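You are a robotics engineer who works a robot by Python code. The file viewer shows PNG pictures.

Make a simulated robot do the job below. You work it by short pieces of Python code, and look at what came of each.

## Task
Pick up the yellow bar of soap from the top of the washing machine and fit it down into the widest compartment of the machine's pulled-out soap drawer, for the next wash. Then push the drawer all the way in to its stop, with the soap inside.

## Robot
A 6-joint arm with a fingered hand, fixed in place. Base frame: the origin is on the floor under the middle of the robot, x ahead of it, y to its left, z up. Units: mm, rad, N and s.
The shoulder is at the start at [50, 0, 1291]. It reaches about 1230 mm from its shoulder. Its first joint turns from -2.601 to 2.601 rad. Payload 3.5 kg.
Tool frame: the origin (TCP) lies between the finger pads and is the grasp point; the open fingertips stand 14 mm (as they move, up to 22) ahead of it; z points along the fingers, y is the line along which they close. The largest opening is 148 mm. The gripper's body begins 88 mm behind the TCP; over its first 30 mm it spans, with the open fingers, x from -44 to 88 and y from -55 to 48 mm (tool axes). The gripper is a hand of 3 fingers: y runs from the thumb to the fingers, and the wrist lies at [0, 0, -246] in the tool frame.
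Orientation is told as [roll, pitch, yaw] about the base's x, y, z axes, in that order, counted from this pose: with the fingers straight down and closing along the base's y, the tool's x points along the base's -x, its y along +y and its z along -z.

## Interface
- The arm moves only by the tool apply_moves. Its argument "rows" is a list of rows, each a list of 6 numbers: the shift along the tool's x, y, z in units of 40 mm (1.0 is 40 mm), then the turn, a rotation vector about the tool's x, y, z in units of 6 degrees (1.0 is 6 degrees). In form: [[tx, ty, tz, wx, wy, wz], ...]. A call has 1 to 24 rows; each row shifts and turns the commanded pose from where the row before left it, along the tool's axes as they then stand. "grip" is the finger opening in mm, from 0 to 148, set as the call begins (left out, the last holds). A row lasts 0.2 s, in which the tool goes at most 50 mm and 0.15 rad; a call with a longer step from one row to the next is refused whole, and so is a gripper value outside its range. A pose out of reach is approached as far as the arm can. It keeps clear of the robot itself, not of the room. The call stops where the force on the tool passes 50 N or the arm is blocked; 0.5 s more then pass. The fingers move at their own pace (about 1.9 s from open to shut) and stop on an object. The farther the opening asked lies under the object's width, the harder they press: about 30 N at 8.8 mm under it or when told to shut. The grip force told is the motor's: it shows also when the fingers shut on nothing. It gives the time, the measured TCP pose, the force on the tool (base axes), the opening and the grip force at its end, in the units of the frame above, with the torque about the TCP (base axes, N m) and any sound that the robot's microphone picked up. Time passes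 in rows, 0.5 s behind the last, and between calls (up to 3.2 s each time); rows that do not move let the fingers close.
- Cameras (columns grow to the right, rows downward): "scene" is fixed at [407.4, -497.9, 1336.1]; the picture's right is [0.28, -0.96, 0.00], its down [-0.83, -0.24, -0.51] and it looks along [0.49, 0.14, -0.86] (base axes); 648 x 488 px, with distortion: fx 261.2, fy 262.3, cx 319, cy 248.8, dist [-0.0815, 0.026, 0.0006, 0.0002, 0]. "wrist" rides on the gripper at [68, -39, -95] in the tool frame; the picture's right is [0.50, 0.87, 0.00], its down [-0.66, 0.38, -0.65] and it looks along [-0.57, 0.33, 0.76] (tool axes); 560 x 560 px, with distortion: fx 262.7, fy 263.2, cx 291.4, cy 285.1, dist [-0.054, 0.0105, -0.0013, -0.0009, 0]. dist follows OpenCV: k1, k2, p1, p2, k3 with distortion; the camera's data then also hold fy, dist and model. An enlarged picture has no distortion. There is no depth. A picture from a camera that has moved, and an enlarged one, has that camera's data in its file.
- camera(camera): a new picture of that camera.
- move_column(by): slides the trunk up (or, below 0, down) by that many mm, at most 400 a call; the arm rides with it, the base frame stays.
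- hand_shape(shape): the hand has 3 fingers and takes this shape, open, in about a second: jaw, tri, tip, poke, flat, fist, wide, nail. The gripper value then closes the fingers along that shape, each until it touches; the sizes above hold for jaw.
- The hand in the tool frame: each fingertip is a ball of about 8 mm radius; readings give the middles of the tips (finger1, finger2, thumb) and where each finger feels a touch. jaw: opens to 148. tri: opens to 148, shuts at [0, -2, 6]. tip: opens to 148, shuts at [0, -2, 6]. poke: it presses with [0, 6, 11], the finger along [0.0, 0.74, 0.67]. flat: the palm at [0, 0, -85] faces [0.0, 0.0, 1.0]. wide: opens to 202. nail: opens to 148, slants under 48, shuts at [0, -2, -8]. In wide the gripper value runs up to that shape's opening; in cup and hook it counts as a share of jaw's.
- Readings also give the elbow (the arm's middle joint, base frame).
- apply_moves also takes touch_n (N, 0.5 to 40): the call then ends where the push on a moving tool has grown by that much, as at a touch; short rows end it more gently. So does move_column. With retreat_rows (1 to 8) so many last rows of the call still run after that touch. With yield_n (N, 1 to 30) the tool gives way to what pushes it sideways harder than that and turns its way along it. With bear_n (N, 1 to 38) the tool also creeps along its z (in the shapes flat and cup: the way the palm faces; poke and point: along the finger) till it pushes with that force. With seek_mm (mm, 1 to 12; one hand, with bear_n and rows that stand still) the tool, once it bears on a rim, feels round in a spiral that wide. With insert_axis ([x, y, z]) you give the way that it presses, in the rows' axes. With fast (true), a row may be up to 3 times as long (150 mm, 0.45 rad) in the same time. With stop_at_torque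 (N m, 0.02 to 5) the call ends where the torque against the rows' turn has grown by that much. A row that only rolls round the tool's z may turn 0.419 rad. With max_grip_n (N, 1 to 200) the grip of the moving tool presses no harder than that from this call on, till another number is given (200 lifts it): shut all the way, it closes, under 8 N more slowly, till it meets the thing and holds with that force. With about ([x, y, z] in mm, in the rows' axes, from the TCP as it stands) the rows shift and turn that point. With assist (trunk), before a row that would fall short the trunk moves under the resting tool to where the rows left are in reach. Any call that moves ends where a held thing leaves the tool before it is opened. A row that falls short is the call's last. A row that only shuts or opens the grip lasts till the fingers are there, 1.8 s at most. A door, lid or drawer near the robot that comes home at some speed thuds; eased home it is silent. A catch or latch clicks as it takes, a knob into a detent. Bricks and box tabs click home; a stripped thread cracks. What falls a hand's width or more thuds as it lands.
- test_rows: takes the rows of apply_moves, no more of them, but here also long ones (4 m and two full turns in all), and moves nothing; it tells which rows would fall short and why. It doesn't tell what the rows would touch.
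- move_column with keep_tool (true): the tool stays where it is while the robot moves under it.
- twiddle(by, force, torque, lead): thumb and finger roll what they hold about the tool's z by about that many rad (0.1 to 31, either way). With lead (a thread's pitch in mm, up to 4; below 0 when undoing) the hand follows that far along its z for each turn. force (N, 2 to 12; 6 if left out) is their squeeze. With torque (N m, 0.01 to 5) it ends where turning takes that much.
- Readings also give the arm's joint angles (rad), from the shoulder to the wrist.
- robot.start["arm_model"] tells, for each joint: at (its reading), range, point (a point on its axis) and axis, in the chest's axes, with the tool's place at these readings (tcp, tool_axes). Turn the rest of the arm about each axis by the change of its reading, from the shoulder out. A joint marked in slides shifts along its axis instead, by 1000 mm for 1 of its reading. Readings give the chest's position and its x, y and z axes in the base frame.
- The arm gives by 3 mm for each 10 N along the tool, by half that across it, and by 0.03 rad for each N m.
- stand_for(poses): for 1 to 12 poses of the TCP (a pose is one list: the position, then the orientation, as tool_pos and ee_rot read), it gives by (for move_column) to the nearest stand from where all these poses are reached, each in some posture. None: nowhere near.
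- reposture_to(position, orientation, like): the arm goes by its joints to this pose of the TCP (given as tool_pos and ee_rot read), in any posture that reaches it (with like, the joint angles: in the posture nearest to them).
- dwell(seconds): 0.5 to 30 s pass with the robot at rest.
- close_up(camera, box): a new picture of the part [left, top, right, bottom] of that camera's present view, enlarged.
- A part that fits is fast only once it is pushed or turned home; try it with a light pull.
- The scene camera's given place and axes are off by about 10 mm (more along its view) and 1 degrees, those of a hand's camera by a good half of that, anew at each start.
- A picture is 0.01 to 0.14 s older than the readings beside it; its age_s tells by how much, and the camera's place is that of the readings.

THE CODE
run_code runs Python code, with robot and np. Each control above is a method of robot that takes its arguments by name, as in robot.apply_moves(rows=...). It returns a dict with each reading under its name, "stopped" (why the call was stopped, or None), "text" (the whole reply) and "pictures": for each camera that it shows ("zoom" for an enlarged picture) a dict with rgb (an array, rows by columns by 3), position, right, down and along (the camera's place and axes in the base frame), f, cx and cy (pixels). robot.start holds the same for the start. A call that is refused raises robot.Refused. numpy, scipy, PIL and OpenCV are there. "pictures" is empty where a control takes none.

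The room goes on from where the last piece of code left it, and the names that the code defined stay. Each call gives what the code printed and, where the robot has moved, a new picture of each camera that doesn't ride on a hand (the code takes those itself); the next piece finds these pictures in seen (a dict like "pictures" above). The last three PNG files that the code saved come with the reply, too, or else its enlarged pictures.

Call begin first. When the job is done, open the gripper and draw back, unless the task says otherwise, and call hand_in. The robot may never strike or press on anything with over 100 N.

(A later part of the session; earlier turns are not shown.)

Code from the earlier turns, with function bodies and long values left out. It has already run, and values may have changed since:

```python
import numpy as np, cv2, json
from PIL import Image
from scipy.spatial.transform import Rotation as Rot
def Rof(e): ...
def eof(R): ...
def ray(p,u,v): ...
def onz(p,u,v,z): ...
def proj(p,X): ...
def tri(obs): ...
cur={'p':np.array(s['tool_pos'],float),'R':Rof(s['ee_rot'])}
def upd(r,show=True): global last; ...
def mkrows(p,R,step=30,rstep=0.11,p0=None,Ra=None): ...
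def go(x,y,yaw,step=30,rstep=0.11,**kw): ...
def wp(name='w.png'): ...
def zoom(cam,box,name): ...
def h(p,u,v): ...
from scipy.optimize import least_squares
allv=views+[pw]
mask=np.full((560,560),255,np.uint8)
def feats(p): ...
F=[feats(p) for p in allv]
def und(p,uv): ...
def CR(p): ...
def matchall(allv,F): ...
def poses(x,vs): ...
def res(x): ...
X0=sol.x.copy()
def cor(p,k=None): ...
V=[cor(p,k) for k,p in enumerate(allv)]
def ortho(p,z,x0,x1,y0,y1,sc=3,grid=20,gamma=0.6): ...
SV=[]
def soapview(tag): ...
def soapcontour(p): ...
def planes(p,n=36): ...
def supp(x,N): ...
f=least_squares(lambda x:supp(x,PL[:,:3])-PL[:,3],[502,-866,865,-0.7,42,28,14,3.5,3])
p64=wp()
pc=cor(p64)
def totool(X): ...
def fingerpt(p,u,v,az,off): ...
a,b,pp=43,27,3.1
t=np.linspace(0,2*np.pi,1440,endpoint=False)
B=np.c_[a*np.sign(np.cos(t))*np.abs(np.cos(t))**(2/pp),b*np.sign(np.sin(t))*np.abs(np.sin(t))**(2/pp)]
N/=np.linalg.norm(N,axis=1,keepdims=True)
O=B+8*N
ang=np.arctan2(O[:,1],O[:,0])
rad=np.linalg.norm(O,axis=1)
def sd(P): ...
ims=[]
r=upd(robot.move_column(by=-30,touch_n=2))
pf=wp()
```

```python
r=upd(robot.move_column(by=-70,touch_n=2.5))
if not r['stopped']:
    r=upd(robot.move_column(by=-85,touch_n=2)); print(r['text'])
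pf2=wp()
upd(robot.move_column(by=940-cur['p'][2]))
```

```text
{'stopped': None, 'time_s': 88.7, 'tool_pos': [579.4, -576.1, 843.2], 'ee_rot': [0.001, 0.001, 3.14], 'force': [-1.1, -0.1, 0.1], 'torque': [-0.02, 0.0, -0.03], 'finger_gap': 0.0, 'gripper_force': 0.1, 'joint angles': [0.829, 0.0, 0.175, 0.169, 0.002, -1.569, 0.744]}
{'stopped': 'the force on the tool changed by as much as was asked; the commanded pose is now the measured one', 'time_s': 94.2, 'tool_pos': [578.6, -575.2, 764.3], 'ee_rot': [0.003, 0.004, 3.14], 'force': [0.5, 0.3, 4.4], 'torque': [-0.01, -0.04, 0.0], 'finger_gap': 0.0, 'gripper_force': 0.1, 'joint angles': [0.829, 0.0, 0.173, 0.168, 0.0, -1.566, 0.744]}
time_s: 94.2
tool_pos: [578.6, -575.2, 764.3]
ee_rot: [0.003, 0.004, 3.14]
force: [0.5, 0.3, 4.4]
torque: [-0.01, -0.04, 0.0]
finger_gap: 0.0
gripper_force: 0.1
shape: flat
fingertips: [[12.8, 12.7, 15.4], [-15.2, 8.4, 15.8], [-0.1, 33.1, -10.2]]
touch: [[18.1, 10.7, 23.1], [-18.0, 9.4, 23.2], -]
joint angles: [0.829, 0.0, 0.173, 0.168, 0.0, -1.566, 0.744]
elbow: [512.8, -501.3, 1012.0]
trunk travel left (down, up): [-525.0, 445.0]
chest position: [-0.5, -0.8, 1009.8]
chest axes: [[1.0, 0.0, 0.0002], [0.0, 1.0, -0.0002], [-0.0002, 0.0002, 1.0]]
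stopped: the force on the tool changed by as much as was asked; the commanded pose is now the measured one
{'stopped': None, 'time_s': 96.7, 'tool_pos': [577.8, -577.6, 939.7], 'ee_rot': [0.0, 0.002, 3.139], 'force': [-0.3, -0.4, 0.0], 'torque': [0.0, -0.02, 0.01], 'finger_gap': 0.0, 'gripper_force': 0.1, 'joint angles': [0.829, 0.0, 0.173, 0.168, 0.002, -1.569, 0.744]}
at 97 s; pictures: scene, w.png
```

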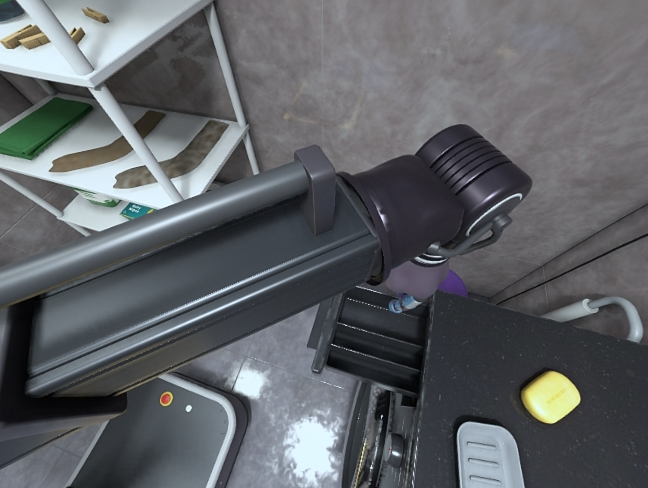

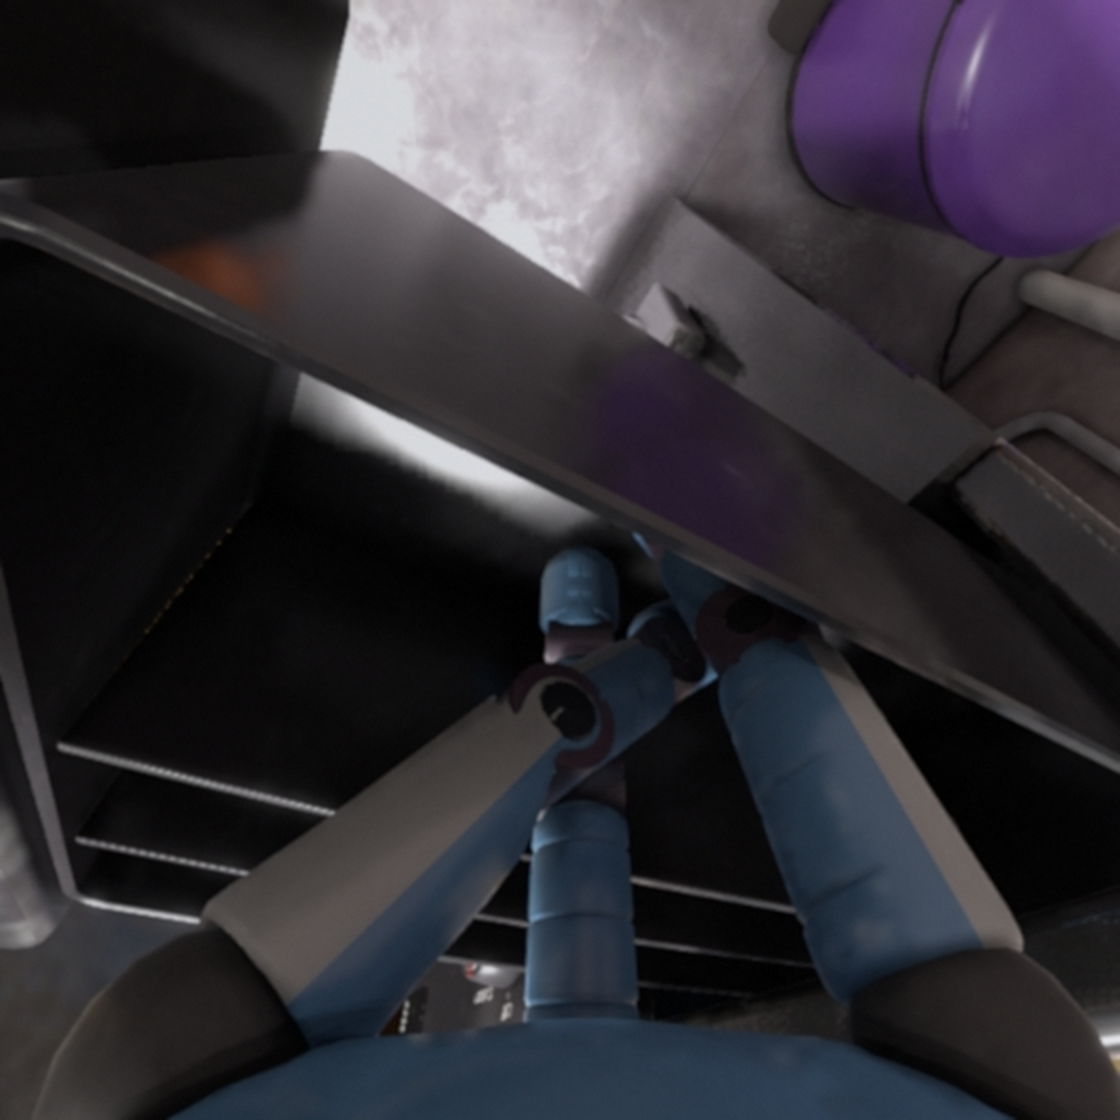

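```python
upd(robot.hand_shape(shape='jaw'))
go(560,-740,np.radians(-230),grip=148)
av=np.array([np.cos(np.radians(-47.5)),np.sin(np.radians(-47.5))]);sc0=np.array([503.3,-864.5])
t=sc0-25*av
go(t[0],t[1],np.radians(-317.5))
robot.dwell(seconds=0.5)
p=wp();SV.append(p)
SVc=[cor(q) for q in SV]+[V[1],V[2]]
PL=np.vstack([planes(q) for q in SVc])
f=least_squares(lambda x:supp(x,PL[:,:3])-PL[:,3],f.x)
print(f.x.round(3).tolist(),np.degrees(f.x[3]),f.fun.std())
```

```text
{'stopped': None, 'time_s': 97.5, 'tool_pos': [577.8, -577.6, 939.7], 'ee_rot': [0.0, 0.002, 3.139], 'force': [0.2, -1.1, 0.1], 'torque': [0.04, 0.01, 0.0], 'finger_gap': 147.0, 'gripper_force': 0.0, 'joint angles': [0.829, 0.0, 0.173, 0.168, 0.002, -1.569, 0.744]}
{'stopped': None, 'time_s': 99.8, 'tool_pos': [560.3, -739.6, 940.0], 'ee_rot': [-0.003, 0.004, 2.269], 'force': [-0.5, 0.9, -0.9], 'torque': [-0.03, -0.04, 0.0], 'finger_gap': 147.9, 'gripper_force': 0.0, 'joint angles': [0.969, 0.0, 0.232, 0.227, 0.003, -1.567, 1.477]}
{'stopped': None, 'time_s': 103.2, 'tool_pos': [486.4, -844.0, 939.4], 'ee_rot': [-0.004, 0.004, 0.742], 'force': [-0.8, 0.5, 0.7], 'torque': [-0.04, 0.01, 0.01], 'finger_gap': 147.9, 'gripper_force': 0.0, 'joint angles': [1.093, 0.0, 0.257, 0.253, -0.002, -1.567, 2.878]}
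[502.298, -868.886, 865.54, -0.854, 44.943, 28.921, 16.835, 2.934, 2.576] -48.90424310874618 1.6711502950932582
at 104 s; pictures: scene, w.png
```

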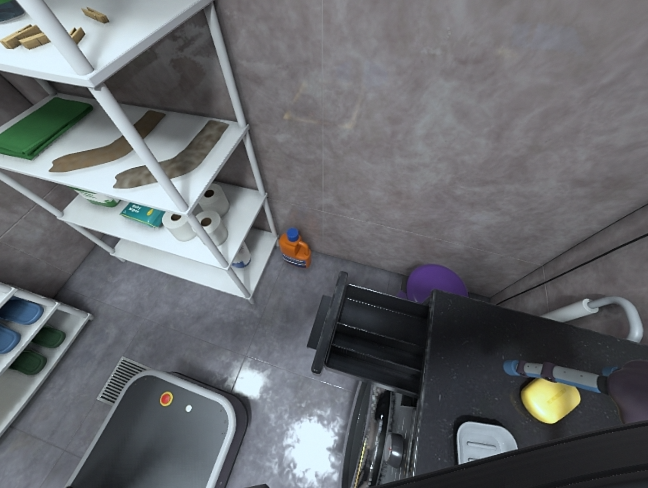

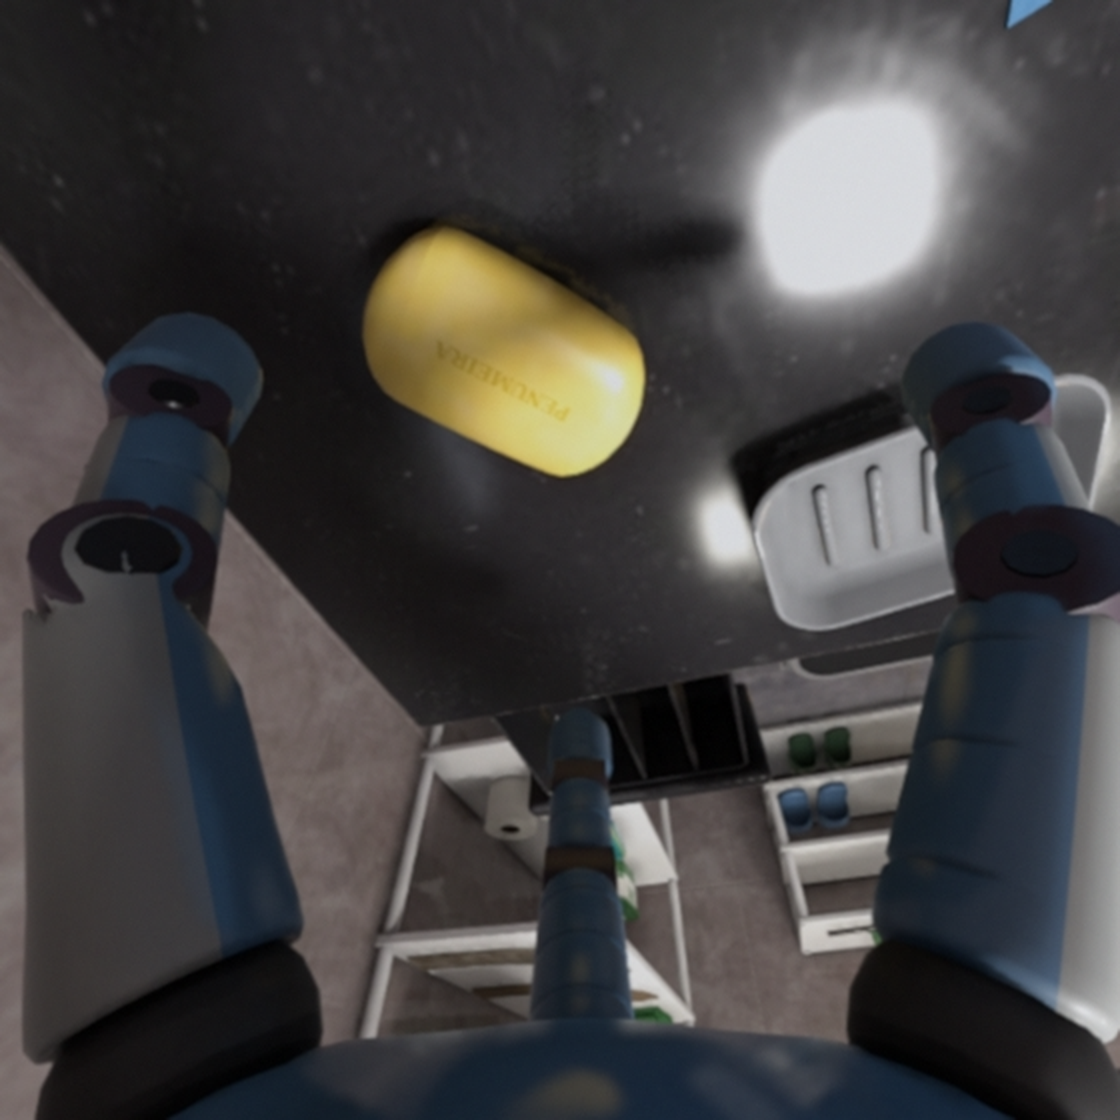

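```python
allv2=allv+SV+[p64,pf]
F2=F+[feats(q) for q in SV]
mask0=mask.copy()
mask[:]=255; mask[200:]=0
F2+= [feats(p64),feats(pf)]
mask[:]=mask0
M2=matchall(allv2,F2); print([(i,j,len(a)) for i,j,a,b in M2 if j>6])
sidx=[7,8,9,10,1,2]
raw={k:planes(allv2[k]) for k in sidx}
rawc={k:raw[k][:,:3]@CR(allv2[k]) for k in sidx}
man=[([(7,498,647),(8,551,556),(9,516,406),(10,568,414)],None),
     ([(7,574,672),(8,620,609),(9,603,485),(10,438,351)],None),
     ([(7,589,492),(8,708,407),(9,708,216)],850.),
     ([(7,340,707),(8,300,602),(10,1007,28)],None)]
manr=[[(k,und(allv2[k],[h(0,u,v)[1:]])[0]) for k,u,v in o] for o,z in man]
nv=len(allv2)
def res2(y):
    x=y[:6+6*nv];sp=y[6+6*nv:]
    P=poses(x,allv2);r=[]
    for i,j,a,b in M2:
        ra=a@P[i][1].T;rb=b@P[j][1].T;t=P[j][0]-P[i][0];t=t/np.linalg.norm(t)
        n1=np.cross(t,ra);n2=np.cross(t,rb)
        e=np.einsum('ij,ij->i',n1,rb)/np.sqrt((n1**2).sum(1)+(n2**2).sum(1))/0.002
        r.append(np.sign(e)*np.sqrt(np.log1p(e**2)))
    for k in sidx:
        N=rawc[k]@P[k][1].T; r.append((supp(sp,N)-N@P[k][0])/1.5)
    for o,(_,z) in zip(manr,man):
        Ms=[(np.eye(3)-np.outer(P[k][1]@a,P[k][1]@a),P[k][0]) for k,a in o]
        X=np.linalg.solve(sum(m for m,_ in Ms),sum(m@q for m,q in Ms))
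        r+= [m@(X-q)/0.5 for m,q in Ms]
        if z: r.append([(X[2]-z)/1.0])
    r.append([(sp[2]-sp[6]-850)/0.7])
    r.append(x[:3]/4);r.append(x[3:6]/0.008)
    d=x[6:].reshape(-1,6); r.append((d[:,:3]/0.7).ravel()); r.append((d[:,3:]/0.002).ravel())
    return np.concatenate(r)
y0=np.r_[X0,np.zeros(6*(nv-7)),f.x]
sol2=least_squares(res2,y0,x_scale=np.r_[np.tile([1,1,1,.002,.002,.002],nv+1),1,1,1,.02,1,1,1,.3,.3],max_nfev=25)
X0=sol2.x[:6+6*nv];sp=sol2.x[6+6*nv:]
print(X0[:3],np.degrees(X0[3:6]).round(2).tolist(),(res2(y0)**2).sum(),(sol2.fun**2).sum())
print(sp.round(2).tolist(),np.degrees(sp[3]))
V=[cor(q,k) for k,q in enumerate(allv2)]
print(tri([h(V[1],496,130),h(V[2],296,131),h(V[3],405,391),h(V[5],732,104),h(V[12],353,391)]),tri([h(V[1],683,150),h(V[5],780,260)]))
print(tri([h(V[12],353,391),h(cor(pf2),60,746)]),tri([h(V[12],326,479),h(cor(pf2),78,839)]))
```

```text
[(0, 7, 7), (0, 8, 7), (0, 9, 6), (0, 12, 4), (1, 7, 18), (1, 8, 11), (1, 9, 6), (1, 10, 4), (1, 11, 15), (1, 12, 4), (2, 7, 6), (2, 8, 7), (2, 11, 10), (2, 12, 24), (3, 7, 10), (3, 11, 8), (3, 12, 21), (4, 7, 7), (4, 8, 20), (4, 9, 13), (4, 10, 6), (5, 8, 10), (5, 9, 6), (5, 10, 5), (5, 11, 5), (6, 11, 4), (6, 12, 24), (7, 8, 21), (7, 9, 12), (7, 11, 10), (8, 9, 87), (8, 10, 4)]
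[-2.  -0.5  1.1] [0.03, 0.64, -0.41] 1659.5030720368904 1320.4803989083016
[503.24, -869.2, 865.53, -0.82, 43.59, 27.29, 15.01, 3.13, 3.54] -47.21270488513442
(array([ 535.7, -501.3,  811.5]), [0.2, 0.6, 0.4, 0.8, 1.4]) (array([ 615.5, -507.4,  743.3]), [0.2, 0.2])
(array([ 535.5, -499.7,  810.2]), [0.1, 0.1]) (array([ 490.9, -499.8,  810.2]), [0.0, 0.0])
at 104 s; pictures: none, as the robot has not moved
```

```python
av=np.array([np.cos(sp[3]),np.sin(sp[3])]);sc0=sp[:2].copy()
t=sc0-24.5*av
go(t[0],t[1],sp[3]+np.pi/2)
upd(robot.move_column(by=-35))
r=upd(robot.move_column(by=871.5-cur['p'][2],touch_n=2))
robot.dwell(seconds=0.5)
p=wp()
def soapin(p,R=None,pos=None):
    R=cur['R'] if R is None else R; pos=cur['p'] if pos is None else pos
    return R.T@(np.r_[sp[:3]]-pos)
print(soapin(p))
```

```text
{'stopped': None, 'time_s': 104.6, 'tool_pos': [487.3, -851.3, 939.1], 'ee_rot': [0.004, -0.001, 0.742], 'force': [0.4, 0.1, 0.1], 'torque': [0.01, 0.01, -0.04], 'finger_gap': 147.9, 'gripper_force': 0.1, 'joint angles': [1.096, 0.0, 0.262, 0.257, 0.0, -1.576, 2.875]}
{'stopped': None, 'time_s': 105.6, 'tool_pos': [487.8, -850.3, 905.3], 'ee_rot': [0.005, -0.001, 0.743], 'force': [0.0, -0.3, -0.5], 'torque': [0.0, 0.03, 0.03], 'finger_gap': 147.9, 'gripper_force': 0.1, 'joint angles': [1.096, 0.0, 0.262, 0.257, 0.0, -1.576, 2.875]}
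{'stopped': None, 'time_s': 108.5, 'tool_pos': [487.9, -850.7, 870.5], 'ee_rot': [0.005, -0.001, 0.743], 'force': [-0.2, 0.9, -0.1], 'torque': [-0.02, -0.01, 0.0], 'finger_gap': 147.9, 'gripper_force': 0.0, 'joint angles': [1.096, 0.0, 0.262, 0.257, 0.0, -1.576, 2.875]}
[  1.2 -24.    4.8]
at 109 s; pictures: scene, w.png
```

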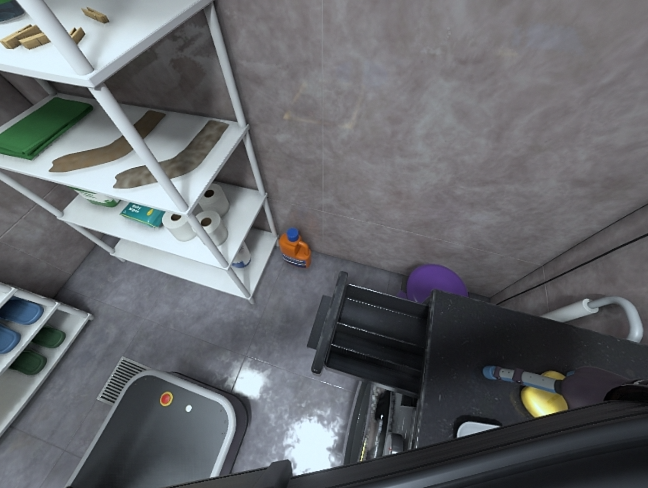

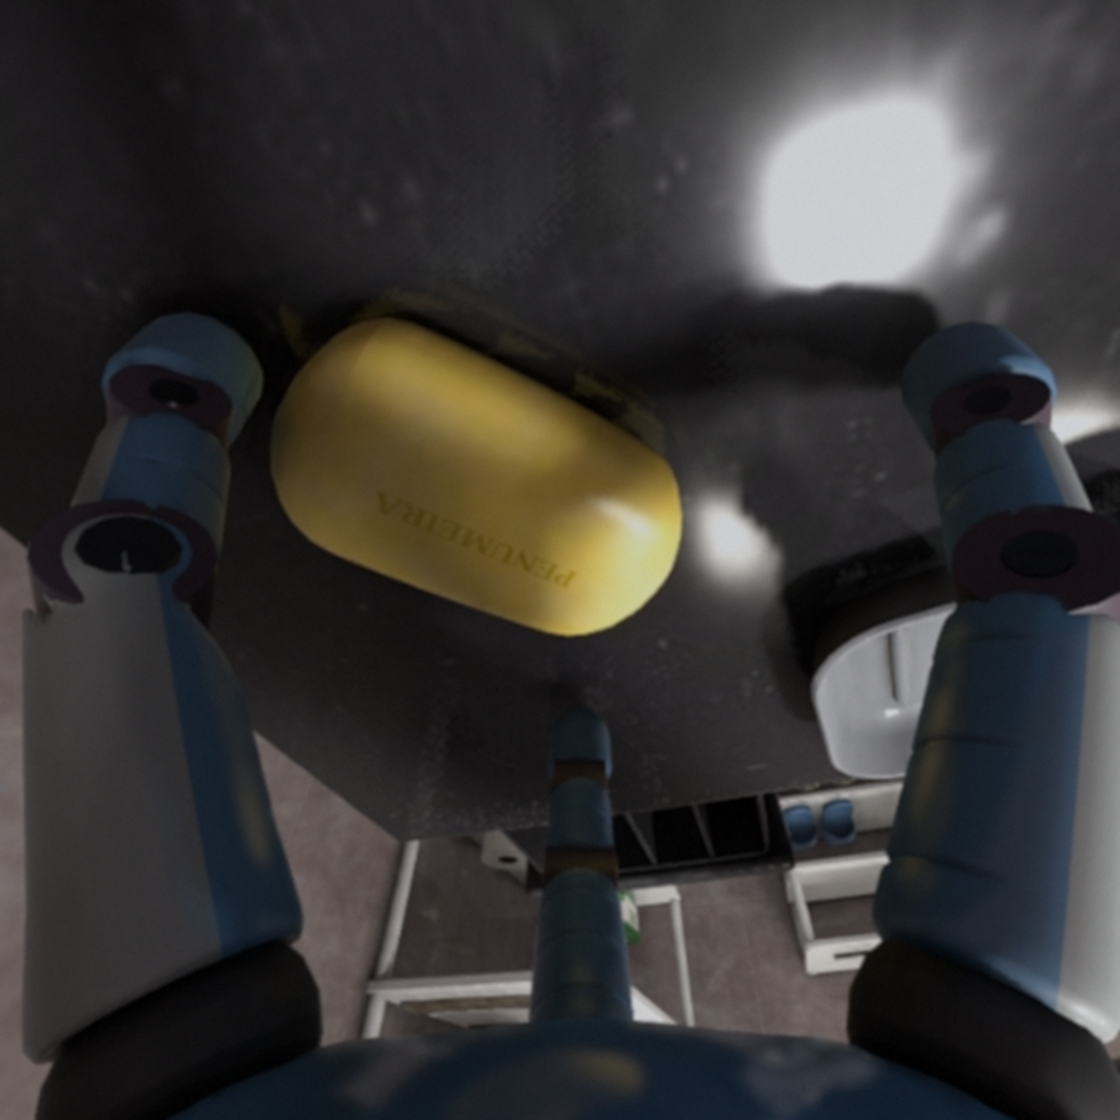

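```python
def fg(r): print('  gap',r['finger_gap'],'F',r['gripper_force'],r['fingertips'],r.get('touch'),r['force'],r['stopped'],[l for l in r['text'].split('\n') if 'sound' in l or 'heard' in l])
r=robot.apply_moves(rows=[[0]*6]*3,grip=120,max_grip_n=4); upd(r,False); fg(r)
p=wp()
```

```text
gap 116.8 F 0.1 [[58.4, 34.4, 6.2], [-57.4, 33.9, 5.7], [0.0, -67.7, 6.4]] None [-0.9, 0.5, -0.6] None []
at 111 s; pictures: scene, w.png
```

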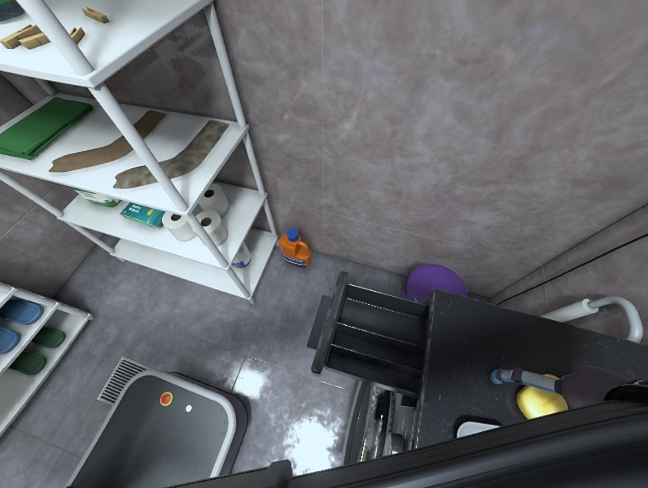

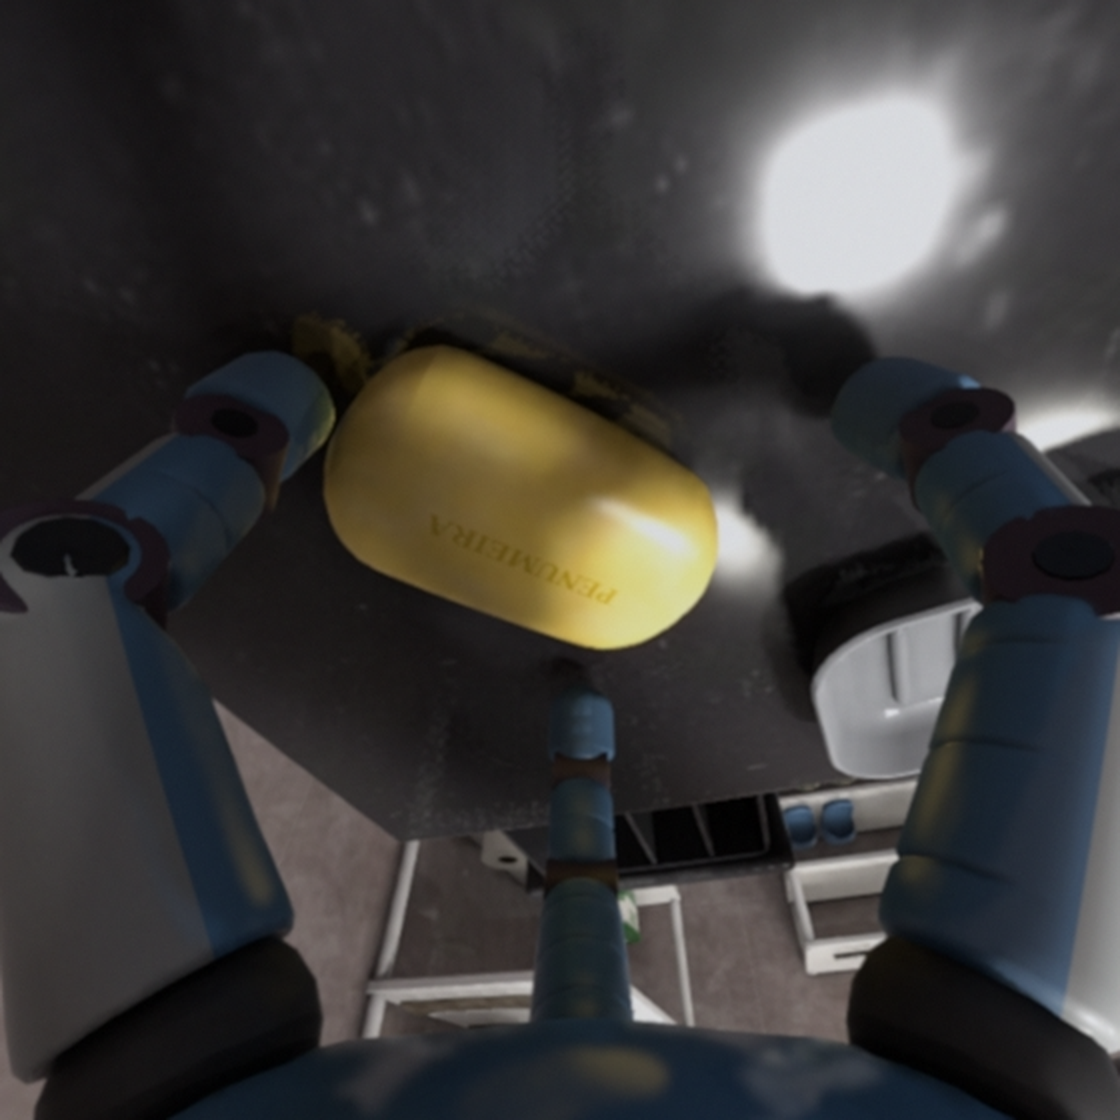

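```python
r=robot.apply_moves(rows=[[0]*6]*3,grip=148); upd(r,False)
upd(robot.move_column(by=45)); robot.dwell(seconds=0.5)
pA=wp()
def cor(p,k=None):
    C=CR(p);d=X0[6+6*k:12+6*k] if k is not None else np.zeros(6)
    q=dict(p);q['position']=p['position']+C@X0[:3]+d[:3]
    C=Rot.from_rotvec(d[3:]).as_matrix()@C@Rot.from_rotvec(X0[3:6]).as_matrix()
    q['right'],q['down'],q['along']=C.T;return q
def fitflat(ps):
    PL=np.vstack([planes(cor(q)) for q in ps])
    g=least_squares(lambda x:supp([x[0],x[1],865.3,x[2],*sp[4:]],PL[:,:3])-PL[:,3],[sp[0],sp[1],sp[3]])
    return g.x,g.fun.std()
fx,e=fitflat([pA]);print(fx[:2],np.degrees(fx[2]),e)
a,b,c,pp,qq=sp[4:]
B=np.c_[a*np.sign(np.cos(t_:=np.linspace(0,2*np.pi,1440,endpoint=False)))*np.abs(np.cos(t_))**(2/pp),b*np.sign(np.sin(t_))*np.abs(np.sin(t_))**(2/pp)]
N=np.c_[np.sign(B[:,0])*np.abs(B[:,0]/a)**(pp-1)/a,np.sign(B[:,1])*np.abs(B[:,1]/b)**(pp-1)/b];N/=np.linalg.norm(N,axis=1,keepdims=True)
O=B+8*N;ang=np.arctan2(O[:,1],O[:,0]);rad=np.linalg.norm(O,axis=1)
AZ=np.radians([30,150,-90])
def grasp(th):
    # th: heading of the soap's long axis in tool xy
    Rs=Rot.from_euler('z',th).as_matrix();E=np.c_[np.cos(AZ),np.sin(AZ)]
    x=least_squares(lambda x:sd((x[2]*E-x[:2])@Rs[:2,:2]),[0,0,42]).x
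    return Rs,np.r_[x[:2],6.],x[2]
def handpts(r):
    P=[];Rr=[]
    for k,az in enumerate(AZ):
        ch=np.array([(r,6,8),(r+13,-12,8.5),(r+22,-43,9.5),(39,-95,11)]) if k<2 else np.array([(r,6,8),(r+6,-15,8.5),(r+22,-43,9.5),(39,-95,11)])
        for i in range(3):
            for u in np.linspace(0,1,14):
                q=ch[i]*(1-u)+ch[i+1]*u;P.append([q[0]*np.cos(az),q[0]*np.sin(az),q[1]]);Rr.append(q[2])
    return np.array(P),np.array(Rr)
def depth(G,R,half=41.7-0.5):
    Rs,c0,r=G;P,Rr=handpts(r+1.5);W=(P-c0)@R.T
    n=np.array([[1.,0,0]])@R@Rs;sw=supp([0,0,0,0,a,b,c,pp,qq],n)[0]
    xs=np.linspace(-(half-sw),half-sw,41) if sw<half else None
    if xs is None: return -99,0
    d=np.maximum(half-np.abs(W[None,:,0]+xs[:,None]),0)
    lim=np.where(d<Rr,W[None,:,2]-np.sqrt(np.maximum(Rr**2-d**2,0)),99).min(1)
    i=lim.argmax();return lim[i],xs[i]
out=[]
for th in range(0,91,10):
    G=grasp(np.radians(th));best=(-99,);flat=(-99,)
    for yw in range(0,180,5):
        for tx in range(-30,31,10):
            for ty in range(-30,31,10):
                R=Rot.from_euler('xy',[tx,ty],degrees=True).as_matrix()@Rof([0,0,np.radians(yw)])
                d,x=depth(G,R)
                if d>best[0]: best=(d,x,yw,tx,ty)
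                if tx==0==ty and d>flat[0]: flat=(d,x,yw)
    print(th,G[1],round(G[2],1),np.round(best,1),np.round(flat,1))
```

```text
{'stopped': None, 'time_s': 113.3, 'tool_pos': [486.9, -852.1, 917.5], 'ee_rot': [0.005, -0.001, 0.743], 'force': [0.1, -0.2, -0.4], 'torque': [0.01, 0.01, 0.01], 'finger_gap': 146.8, 'gripper_force': 0.2, 'joint angles': [1.096, 0.0, 0.262, 0.257, 0.0, -1.576, 2.875]}
[ 496.1 -861.2] -45.413384793097364 0.6632173483488882
0 [ 0. -8.  6.] 43.3 [ 12.3  -3.6 145.   30.   30. ] [-3.2 -3.5 90. ]
10 [-6.  -7.6  6. ] 42.4 [ 17.7  -1.5  35.  -30.   30. ] [-1.2 -3.5 90. ]
20 [-8.7 -6.8  6. ] 41.2 [ 19.7  -0.   35.  -30.   30. ] [ 2.  -3.7 90. ]
30 [-9.5 -5.5  6. ] 40.7 [16.  -0.6 30.   0.  30. ] [ 3.  -4.8 90. ]
40 [-10.2  -4.1   6. ] 41.2 [ 15.5  -0.5  35.  -10.   30. ] [ -0.3   4.5 150. ]
50 [-9.6 -1.4  6. ] 42.4 [ 14.8  -0.   35.  -20.   30. ] [ -2.2   3.5 150. ]
60 [-6.9  4.   6. ] 43.3 [ 9.6 -2.3 20.  30.  20. ] [ -3.2   3.5 150. ]
70 [-3.6  9.   6. ] 42.4 [ 14.7   0.6  90.   30.  -30. ] [ -2.2   3.5 150. ]
80 [-1.5 10.9  6. ] 41.2 [ 15.1   0.2  90.    0.  -30. ] [ -0.3   4.5 150. ]
90 [ 0.  10.9  6. ] 40.7 [ 16.    0.6  90.    0.  -30. ] [-1.   4.8 30. ]
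at 114 s; pictures: scene, w.png
```

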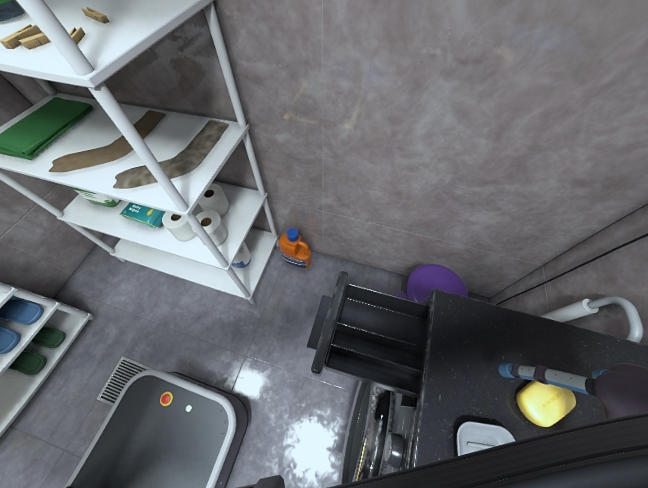

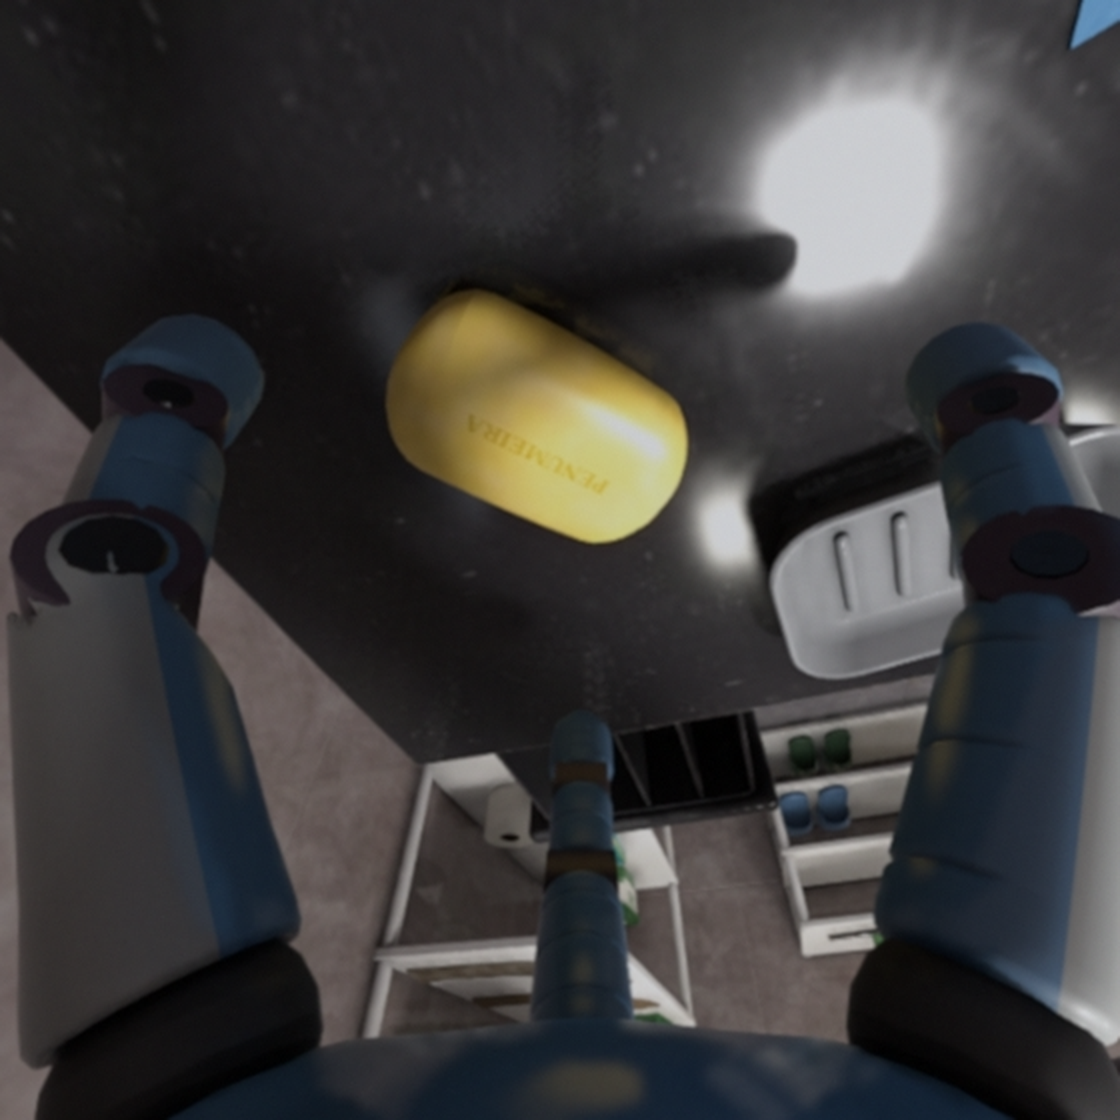

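```python
for th in range(0,91,10):
    G=grasp(np.radians(th));res_=[]
    for lim in (20,30,45,60):
        best=(-99,)
        for yw in range(0,180,5):
            for tx in range(-lim,lim+1,5):
                for ty in range(-lim,lim+1,5):
                    R=Rot.from_euler('xy',[tx,ty],degrees=True).as_matrix()@Rof([0,0,np.radians(yw)])
                    if -R[2,2]<np.cos(np.radians(lim))-1e-6: continue
                    L=R@G[0][:,0]
                    if abs(L[0])>np.tan(np.radians(22))*abs(L[1]): continue
                    d,x=depth(G,R)
                    if d>best[0]:
                        low=supp([0,0,0,0,a,b,c,pp,qq],np.array([[0,0,1.]])@R@G[0])[0]
                        best=(d,x,yw,tx,ty,low)
        res_.append(np.round(best,1).tolist())
    print(th,*res_)
```

```text
0 [6.4, -10.5, 105.0, 15.0, 10.0, 22.9] [10.1, -9.4, 110.0, 25.0, 10.0, 27.4] [13.6, -10.2, 110.0, 40.0, 10.0, 34.2] [13.6, -10.2, 110.0, 40.0, 10.0, 34.2]
10 [5.5, -13.2, 105.0, 10.0, 15.0, 21.6] [8.1, -11.7, 115.0, 25.0, 15.0, 28.7] [11.4, -13.1, 110.0, 40.0, 10.0, 34.2] [12.2, -12.3, 115.0, 55.0, 10.0, 39.5]
20 [4.3, 7.1, 90.0, 0.0, -20.0, 20.9] [7.3, -13.4, 115.0, 25.0, 15.0, 28.4] [9.0, -12.4, 110.0, 40.0, 10.0, 34.4] [9.6, -13.2, 115.0, 55.0, 10.0, 39.6]
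30 [4.9, -8.4, 140.0, 0.0, 20.0, 20.9] [7.0, -10.8, 140.0, 15.0, 25.0, 27.5] [8.2, -13.6, 135.0, 35.0, 25.0, 34.7] [8.3, -13.1, 135.0, 45.0, 25.0, 38.0]
40 [4.6, -12.8, 135.0, 0.0, 20.0, 19.7] [7.0, -13.4, 140.0, 15.0, 25.0, 26.5] [8.0, -13.9, 145.0, 25.0, 30.0, 31.9] [8.0, -13.9, 145.0, 25.0, 30.0, 31.9]
50 [5.1, 4.5, 160.0, -20.0, 0.0, 24.0] [7.1, -13.8, 145.0, 10.0, 25.0, 24.0] [8.1, 12.4, 130.0, 40.0, -5.0, 33.8] [9.3, 9.8, 130.0, 60.0, 0.0, 41.0]
60 [4.6, -13.6, 150.0, 0.0, 20.0, 19.4] [7.0, -13.6, 150.0, -5.0, 25.0, 21.7] [9.8, 9.2, 170.0, -40.0, -5.0, 34.1] [9.8, 9.2, 170.0, -40.0, -5.0, 34.1]
70 [4.4, -11.5, 150.0, 0.0, 20.0, 20.0] [6.4, -12.4, 150.0, -5.0, 25.0, 22.9] [8.1, 12.4, 170.0, -40.0, -5.0, 33.8] [9.3, 9.8, 170.0, -60.0, 0.0, 41.0]
80 [4.3, -7.1, 150.0, 0.0, 20.0, 20.9] [4.8, -9.5, 150.0, -5.0, 25.0, 24.1] [6.0, -13.3, 150.0, -30.0, 30.0, 34.1] [7.1, -13.5, 0.0, 55.0, 10.0, 39.4]
90 [2.4, -12.1, 170.0, -10.0, 15.0, 21.9] [4.2, -10.0, 160.0, -15.0, 20.0, 26.0] [6.1, -12.8, 160.0, -35.0, 25.0, 34.8] [7.1, -13.5, 150.0, -50.0, 35.0, 40.5]
at 114 s; pictures: none, as the robot has not moved
```

```python
sp[0],sp[1],sp[3]=fx
psi=fx[2]-np.pi
ty_=np.array([-np.sin(psi),np.cos(psi)])
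t=fx[:2]+8*ty_
go(t[0],t[1],psi,grip=112,max_grip_n=10)
robot.dwell(seconds=0.5)
pB=wp('a.png')
fx,e=fitflat([pA,pB]);print(fx[:2],np.degrees(fx[2]),e, fitflat([pB]))
sp[0],sp[1],sp[3]=fx
print(soapin(pB))
```

```text
{'stopped': None, 'time_s': 117.4, 'tool_pos': [491.0, -865.2, 916.6], 'ee_rot': [0.005, -0.001, 2.354], 'force': [0.6, 0.7, 0.1], 'torque': [-0.03, 0.0, 0.0], 'finger_gap': 109.4, 'gripper_force': 0.0, 'joint angles': [1.098, 0.0, 0.267, 0.264, -0.003, -1.571, 1.26]}
[ 497.6 -860.4] -45.517777658351186 1.653827805197568 (array([ 499.2, -859.9,   -0.8]), np.float64(1.5134707164968857))
[ 1.3 -8.3 51. ]
at 118 s; pictures: scene, a.png
```

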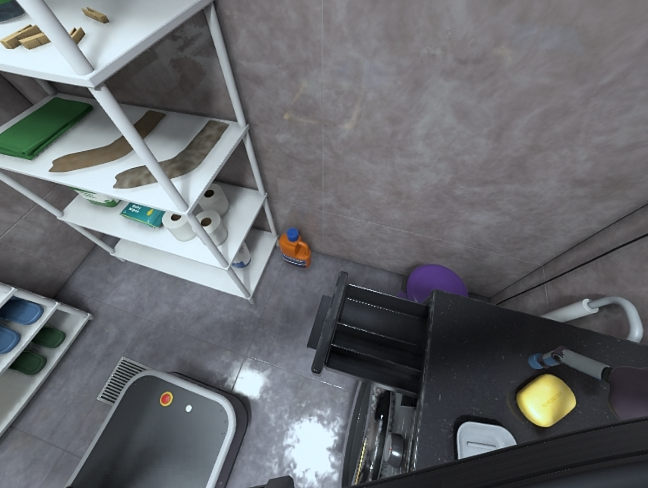

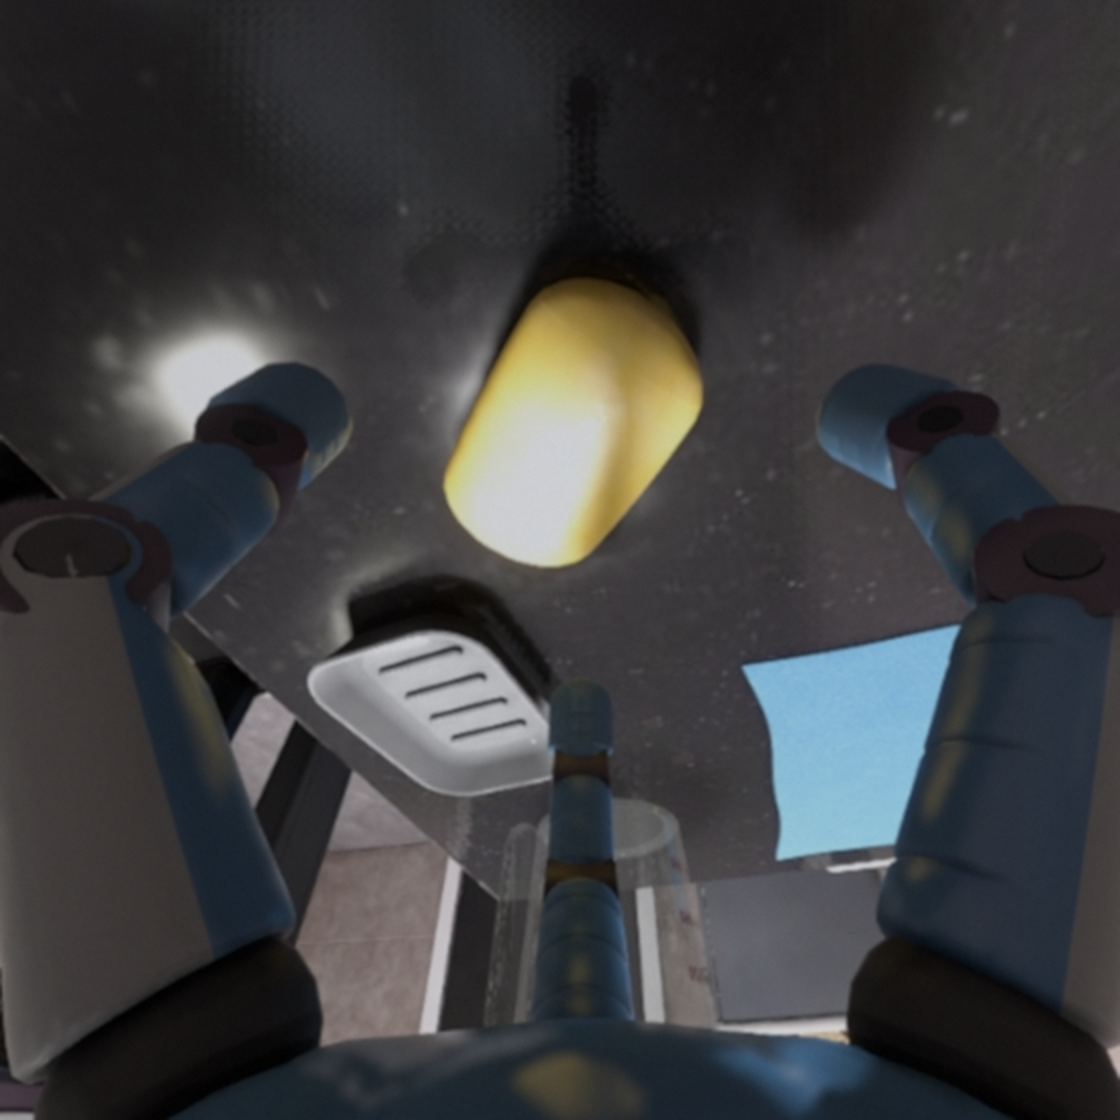

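```python
r=upd(robot.move_column(by=872-cur['p'][2],touch_n=2))
pC=wp('a.png');print(fitflat([pC]),soapin(pC))
```

```text
{'stopped': None, 'time_s': 121.2, 'tool_pos': [491.6, -864.6, 872.8], 'ee_rot': [0.006, -0.003, 2.354], 'force': [0.6, -0.2, 0.1], 'torque': [0.02, -0.01, 0.0], 'finger_gap': 109.4, 'gripper_force': 0.1, 'joint angles': [1.1, 0.0, 0.267, 0.264, -0.005, -1.571, 1.26]}
(array([ 498.1, -860.6,   -0.8]), np.float64(1.601919955020786)) [ 1.3 -7.3  7.2]
at 121 s; pictures: scene, a.png
```

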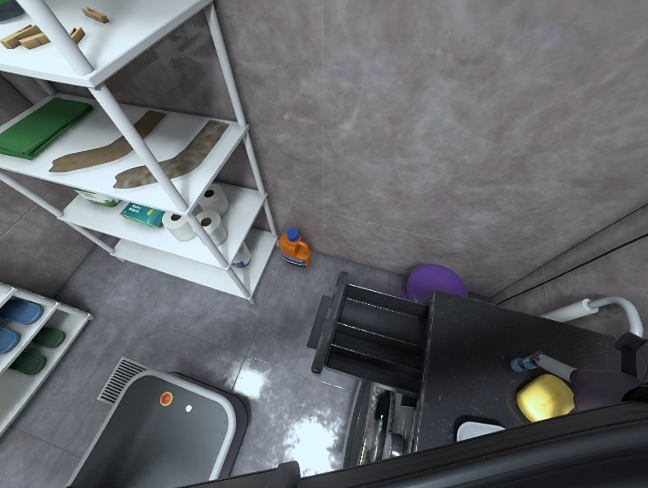

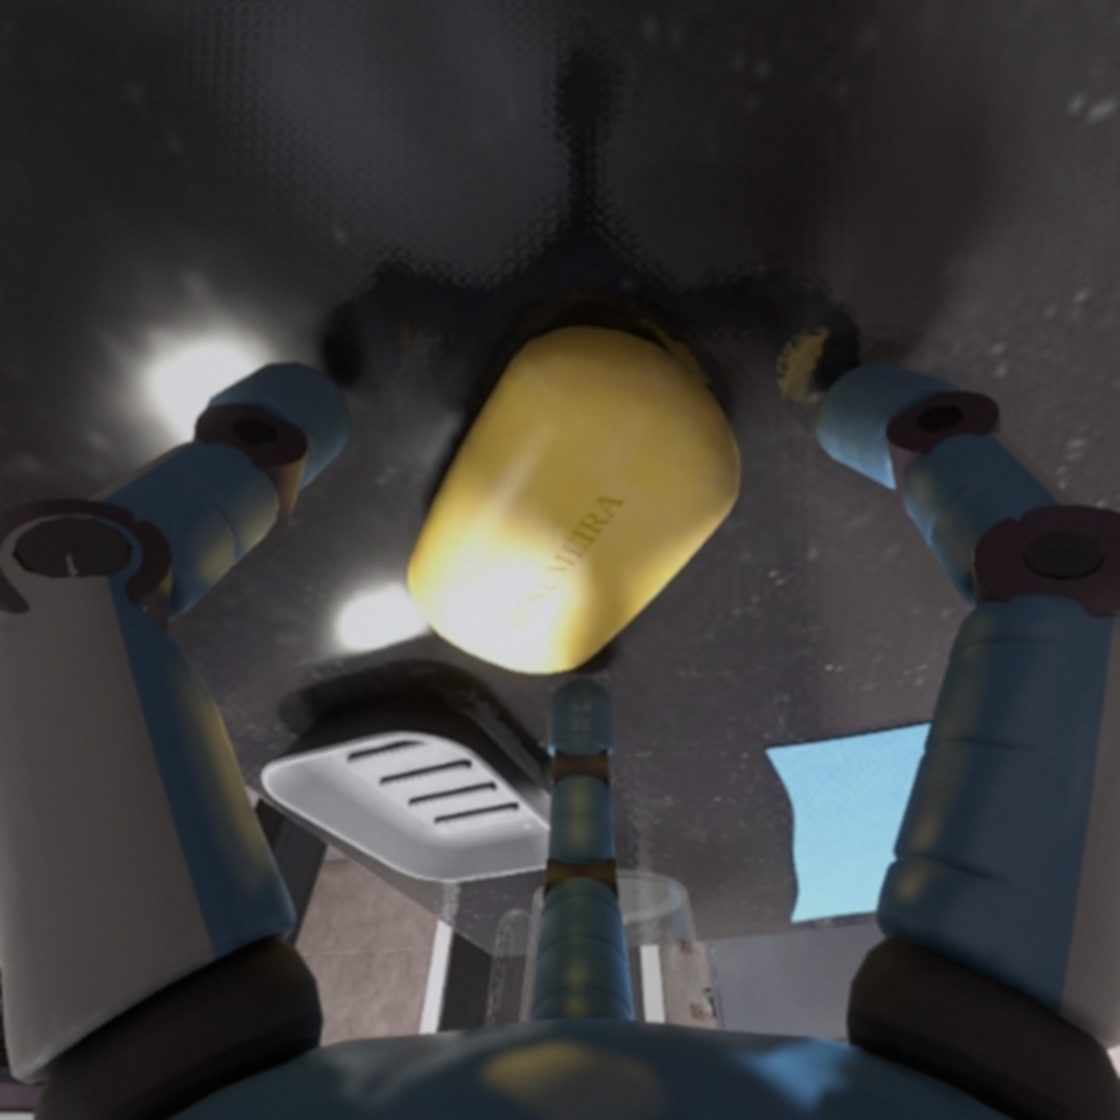

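```python
r=robot.apply_moves(rows=[[0]*6]*3,grip=82,max_grip_n=7); upd(r,False); fg(r)
r=robot.apply_moves(rows=[[0]*6]*6,grip=0,max_grip_n=7); upd(r,False); fg(r)
r=robot.dwell(seconds=1); fg(r)
pD=wp('a.png')
```

```text
gap 81.5 F 0.0 [[42.7, 23.7, 6.1], [-41.6, 24.4, 5.8], [0.2, -49.2, 6.2]] None [-0.5, -0.8, -0.4] None []
  gap 67.8 F 6.7 [[36.4, 21.2, 6.9], [-35.0, 20.8, 5.1], [0.6, -41.9, 5.8]] [[32.8, 16.1, 6.3], [-31.6, 15.9, 6.1], [-0.3, -35.7, 5.6]] [-0.5, 0.0, -0.2] None []
  gap 68.3 F 6.5 [[36.4, 21.2, 6.9], [-35.0, 20.3, 4.7], [0.6, -41.9, 5.8]] [[33.1, 16.4, 5.9], [-31.9, 15.6, 6.1], [-0.1, -37.2, 5.2]] [1.1, -0.7, 0.6] None []
at 126 s; pictures: scene, a.png
```

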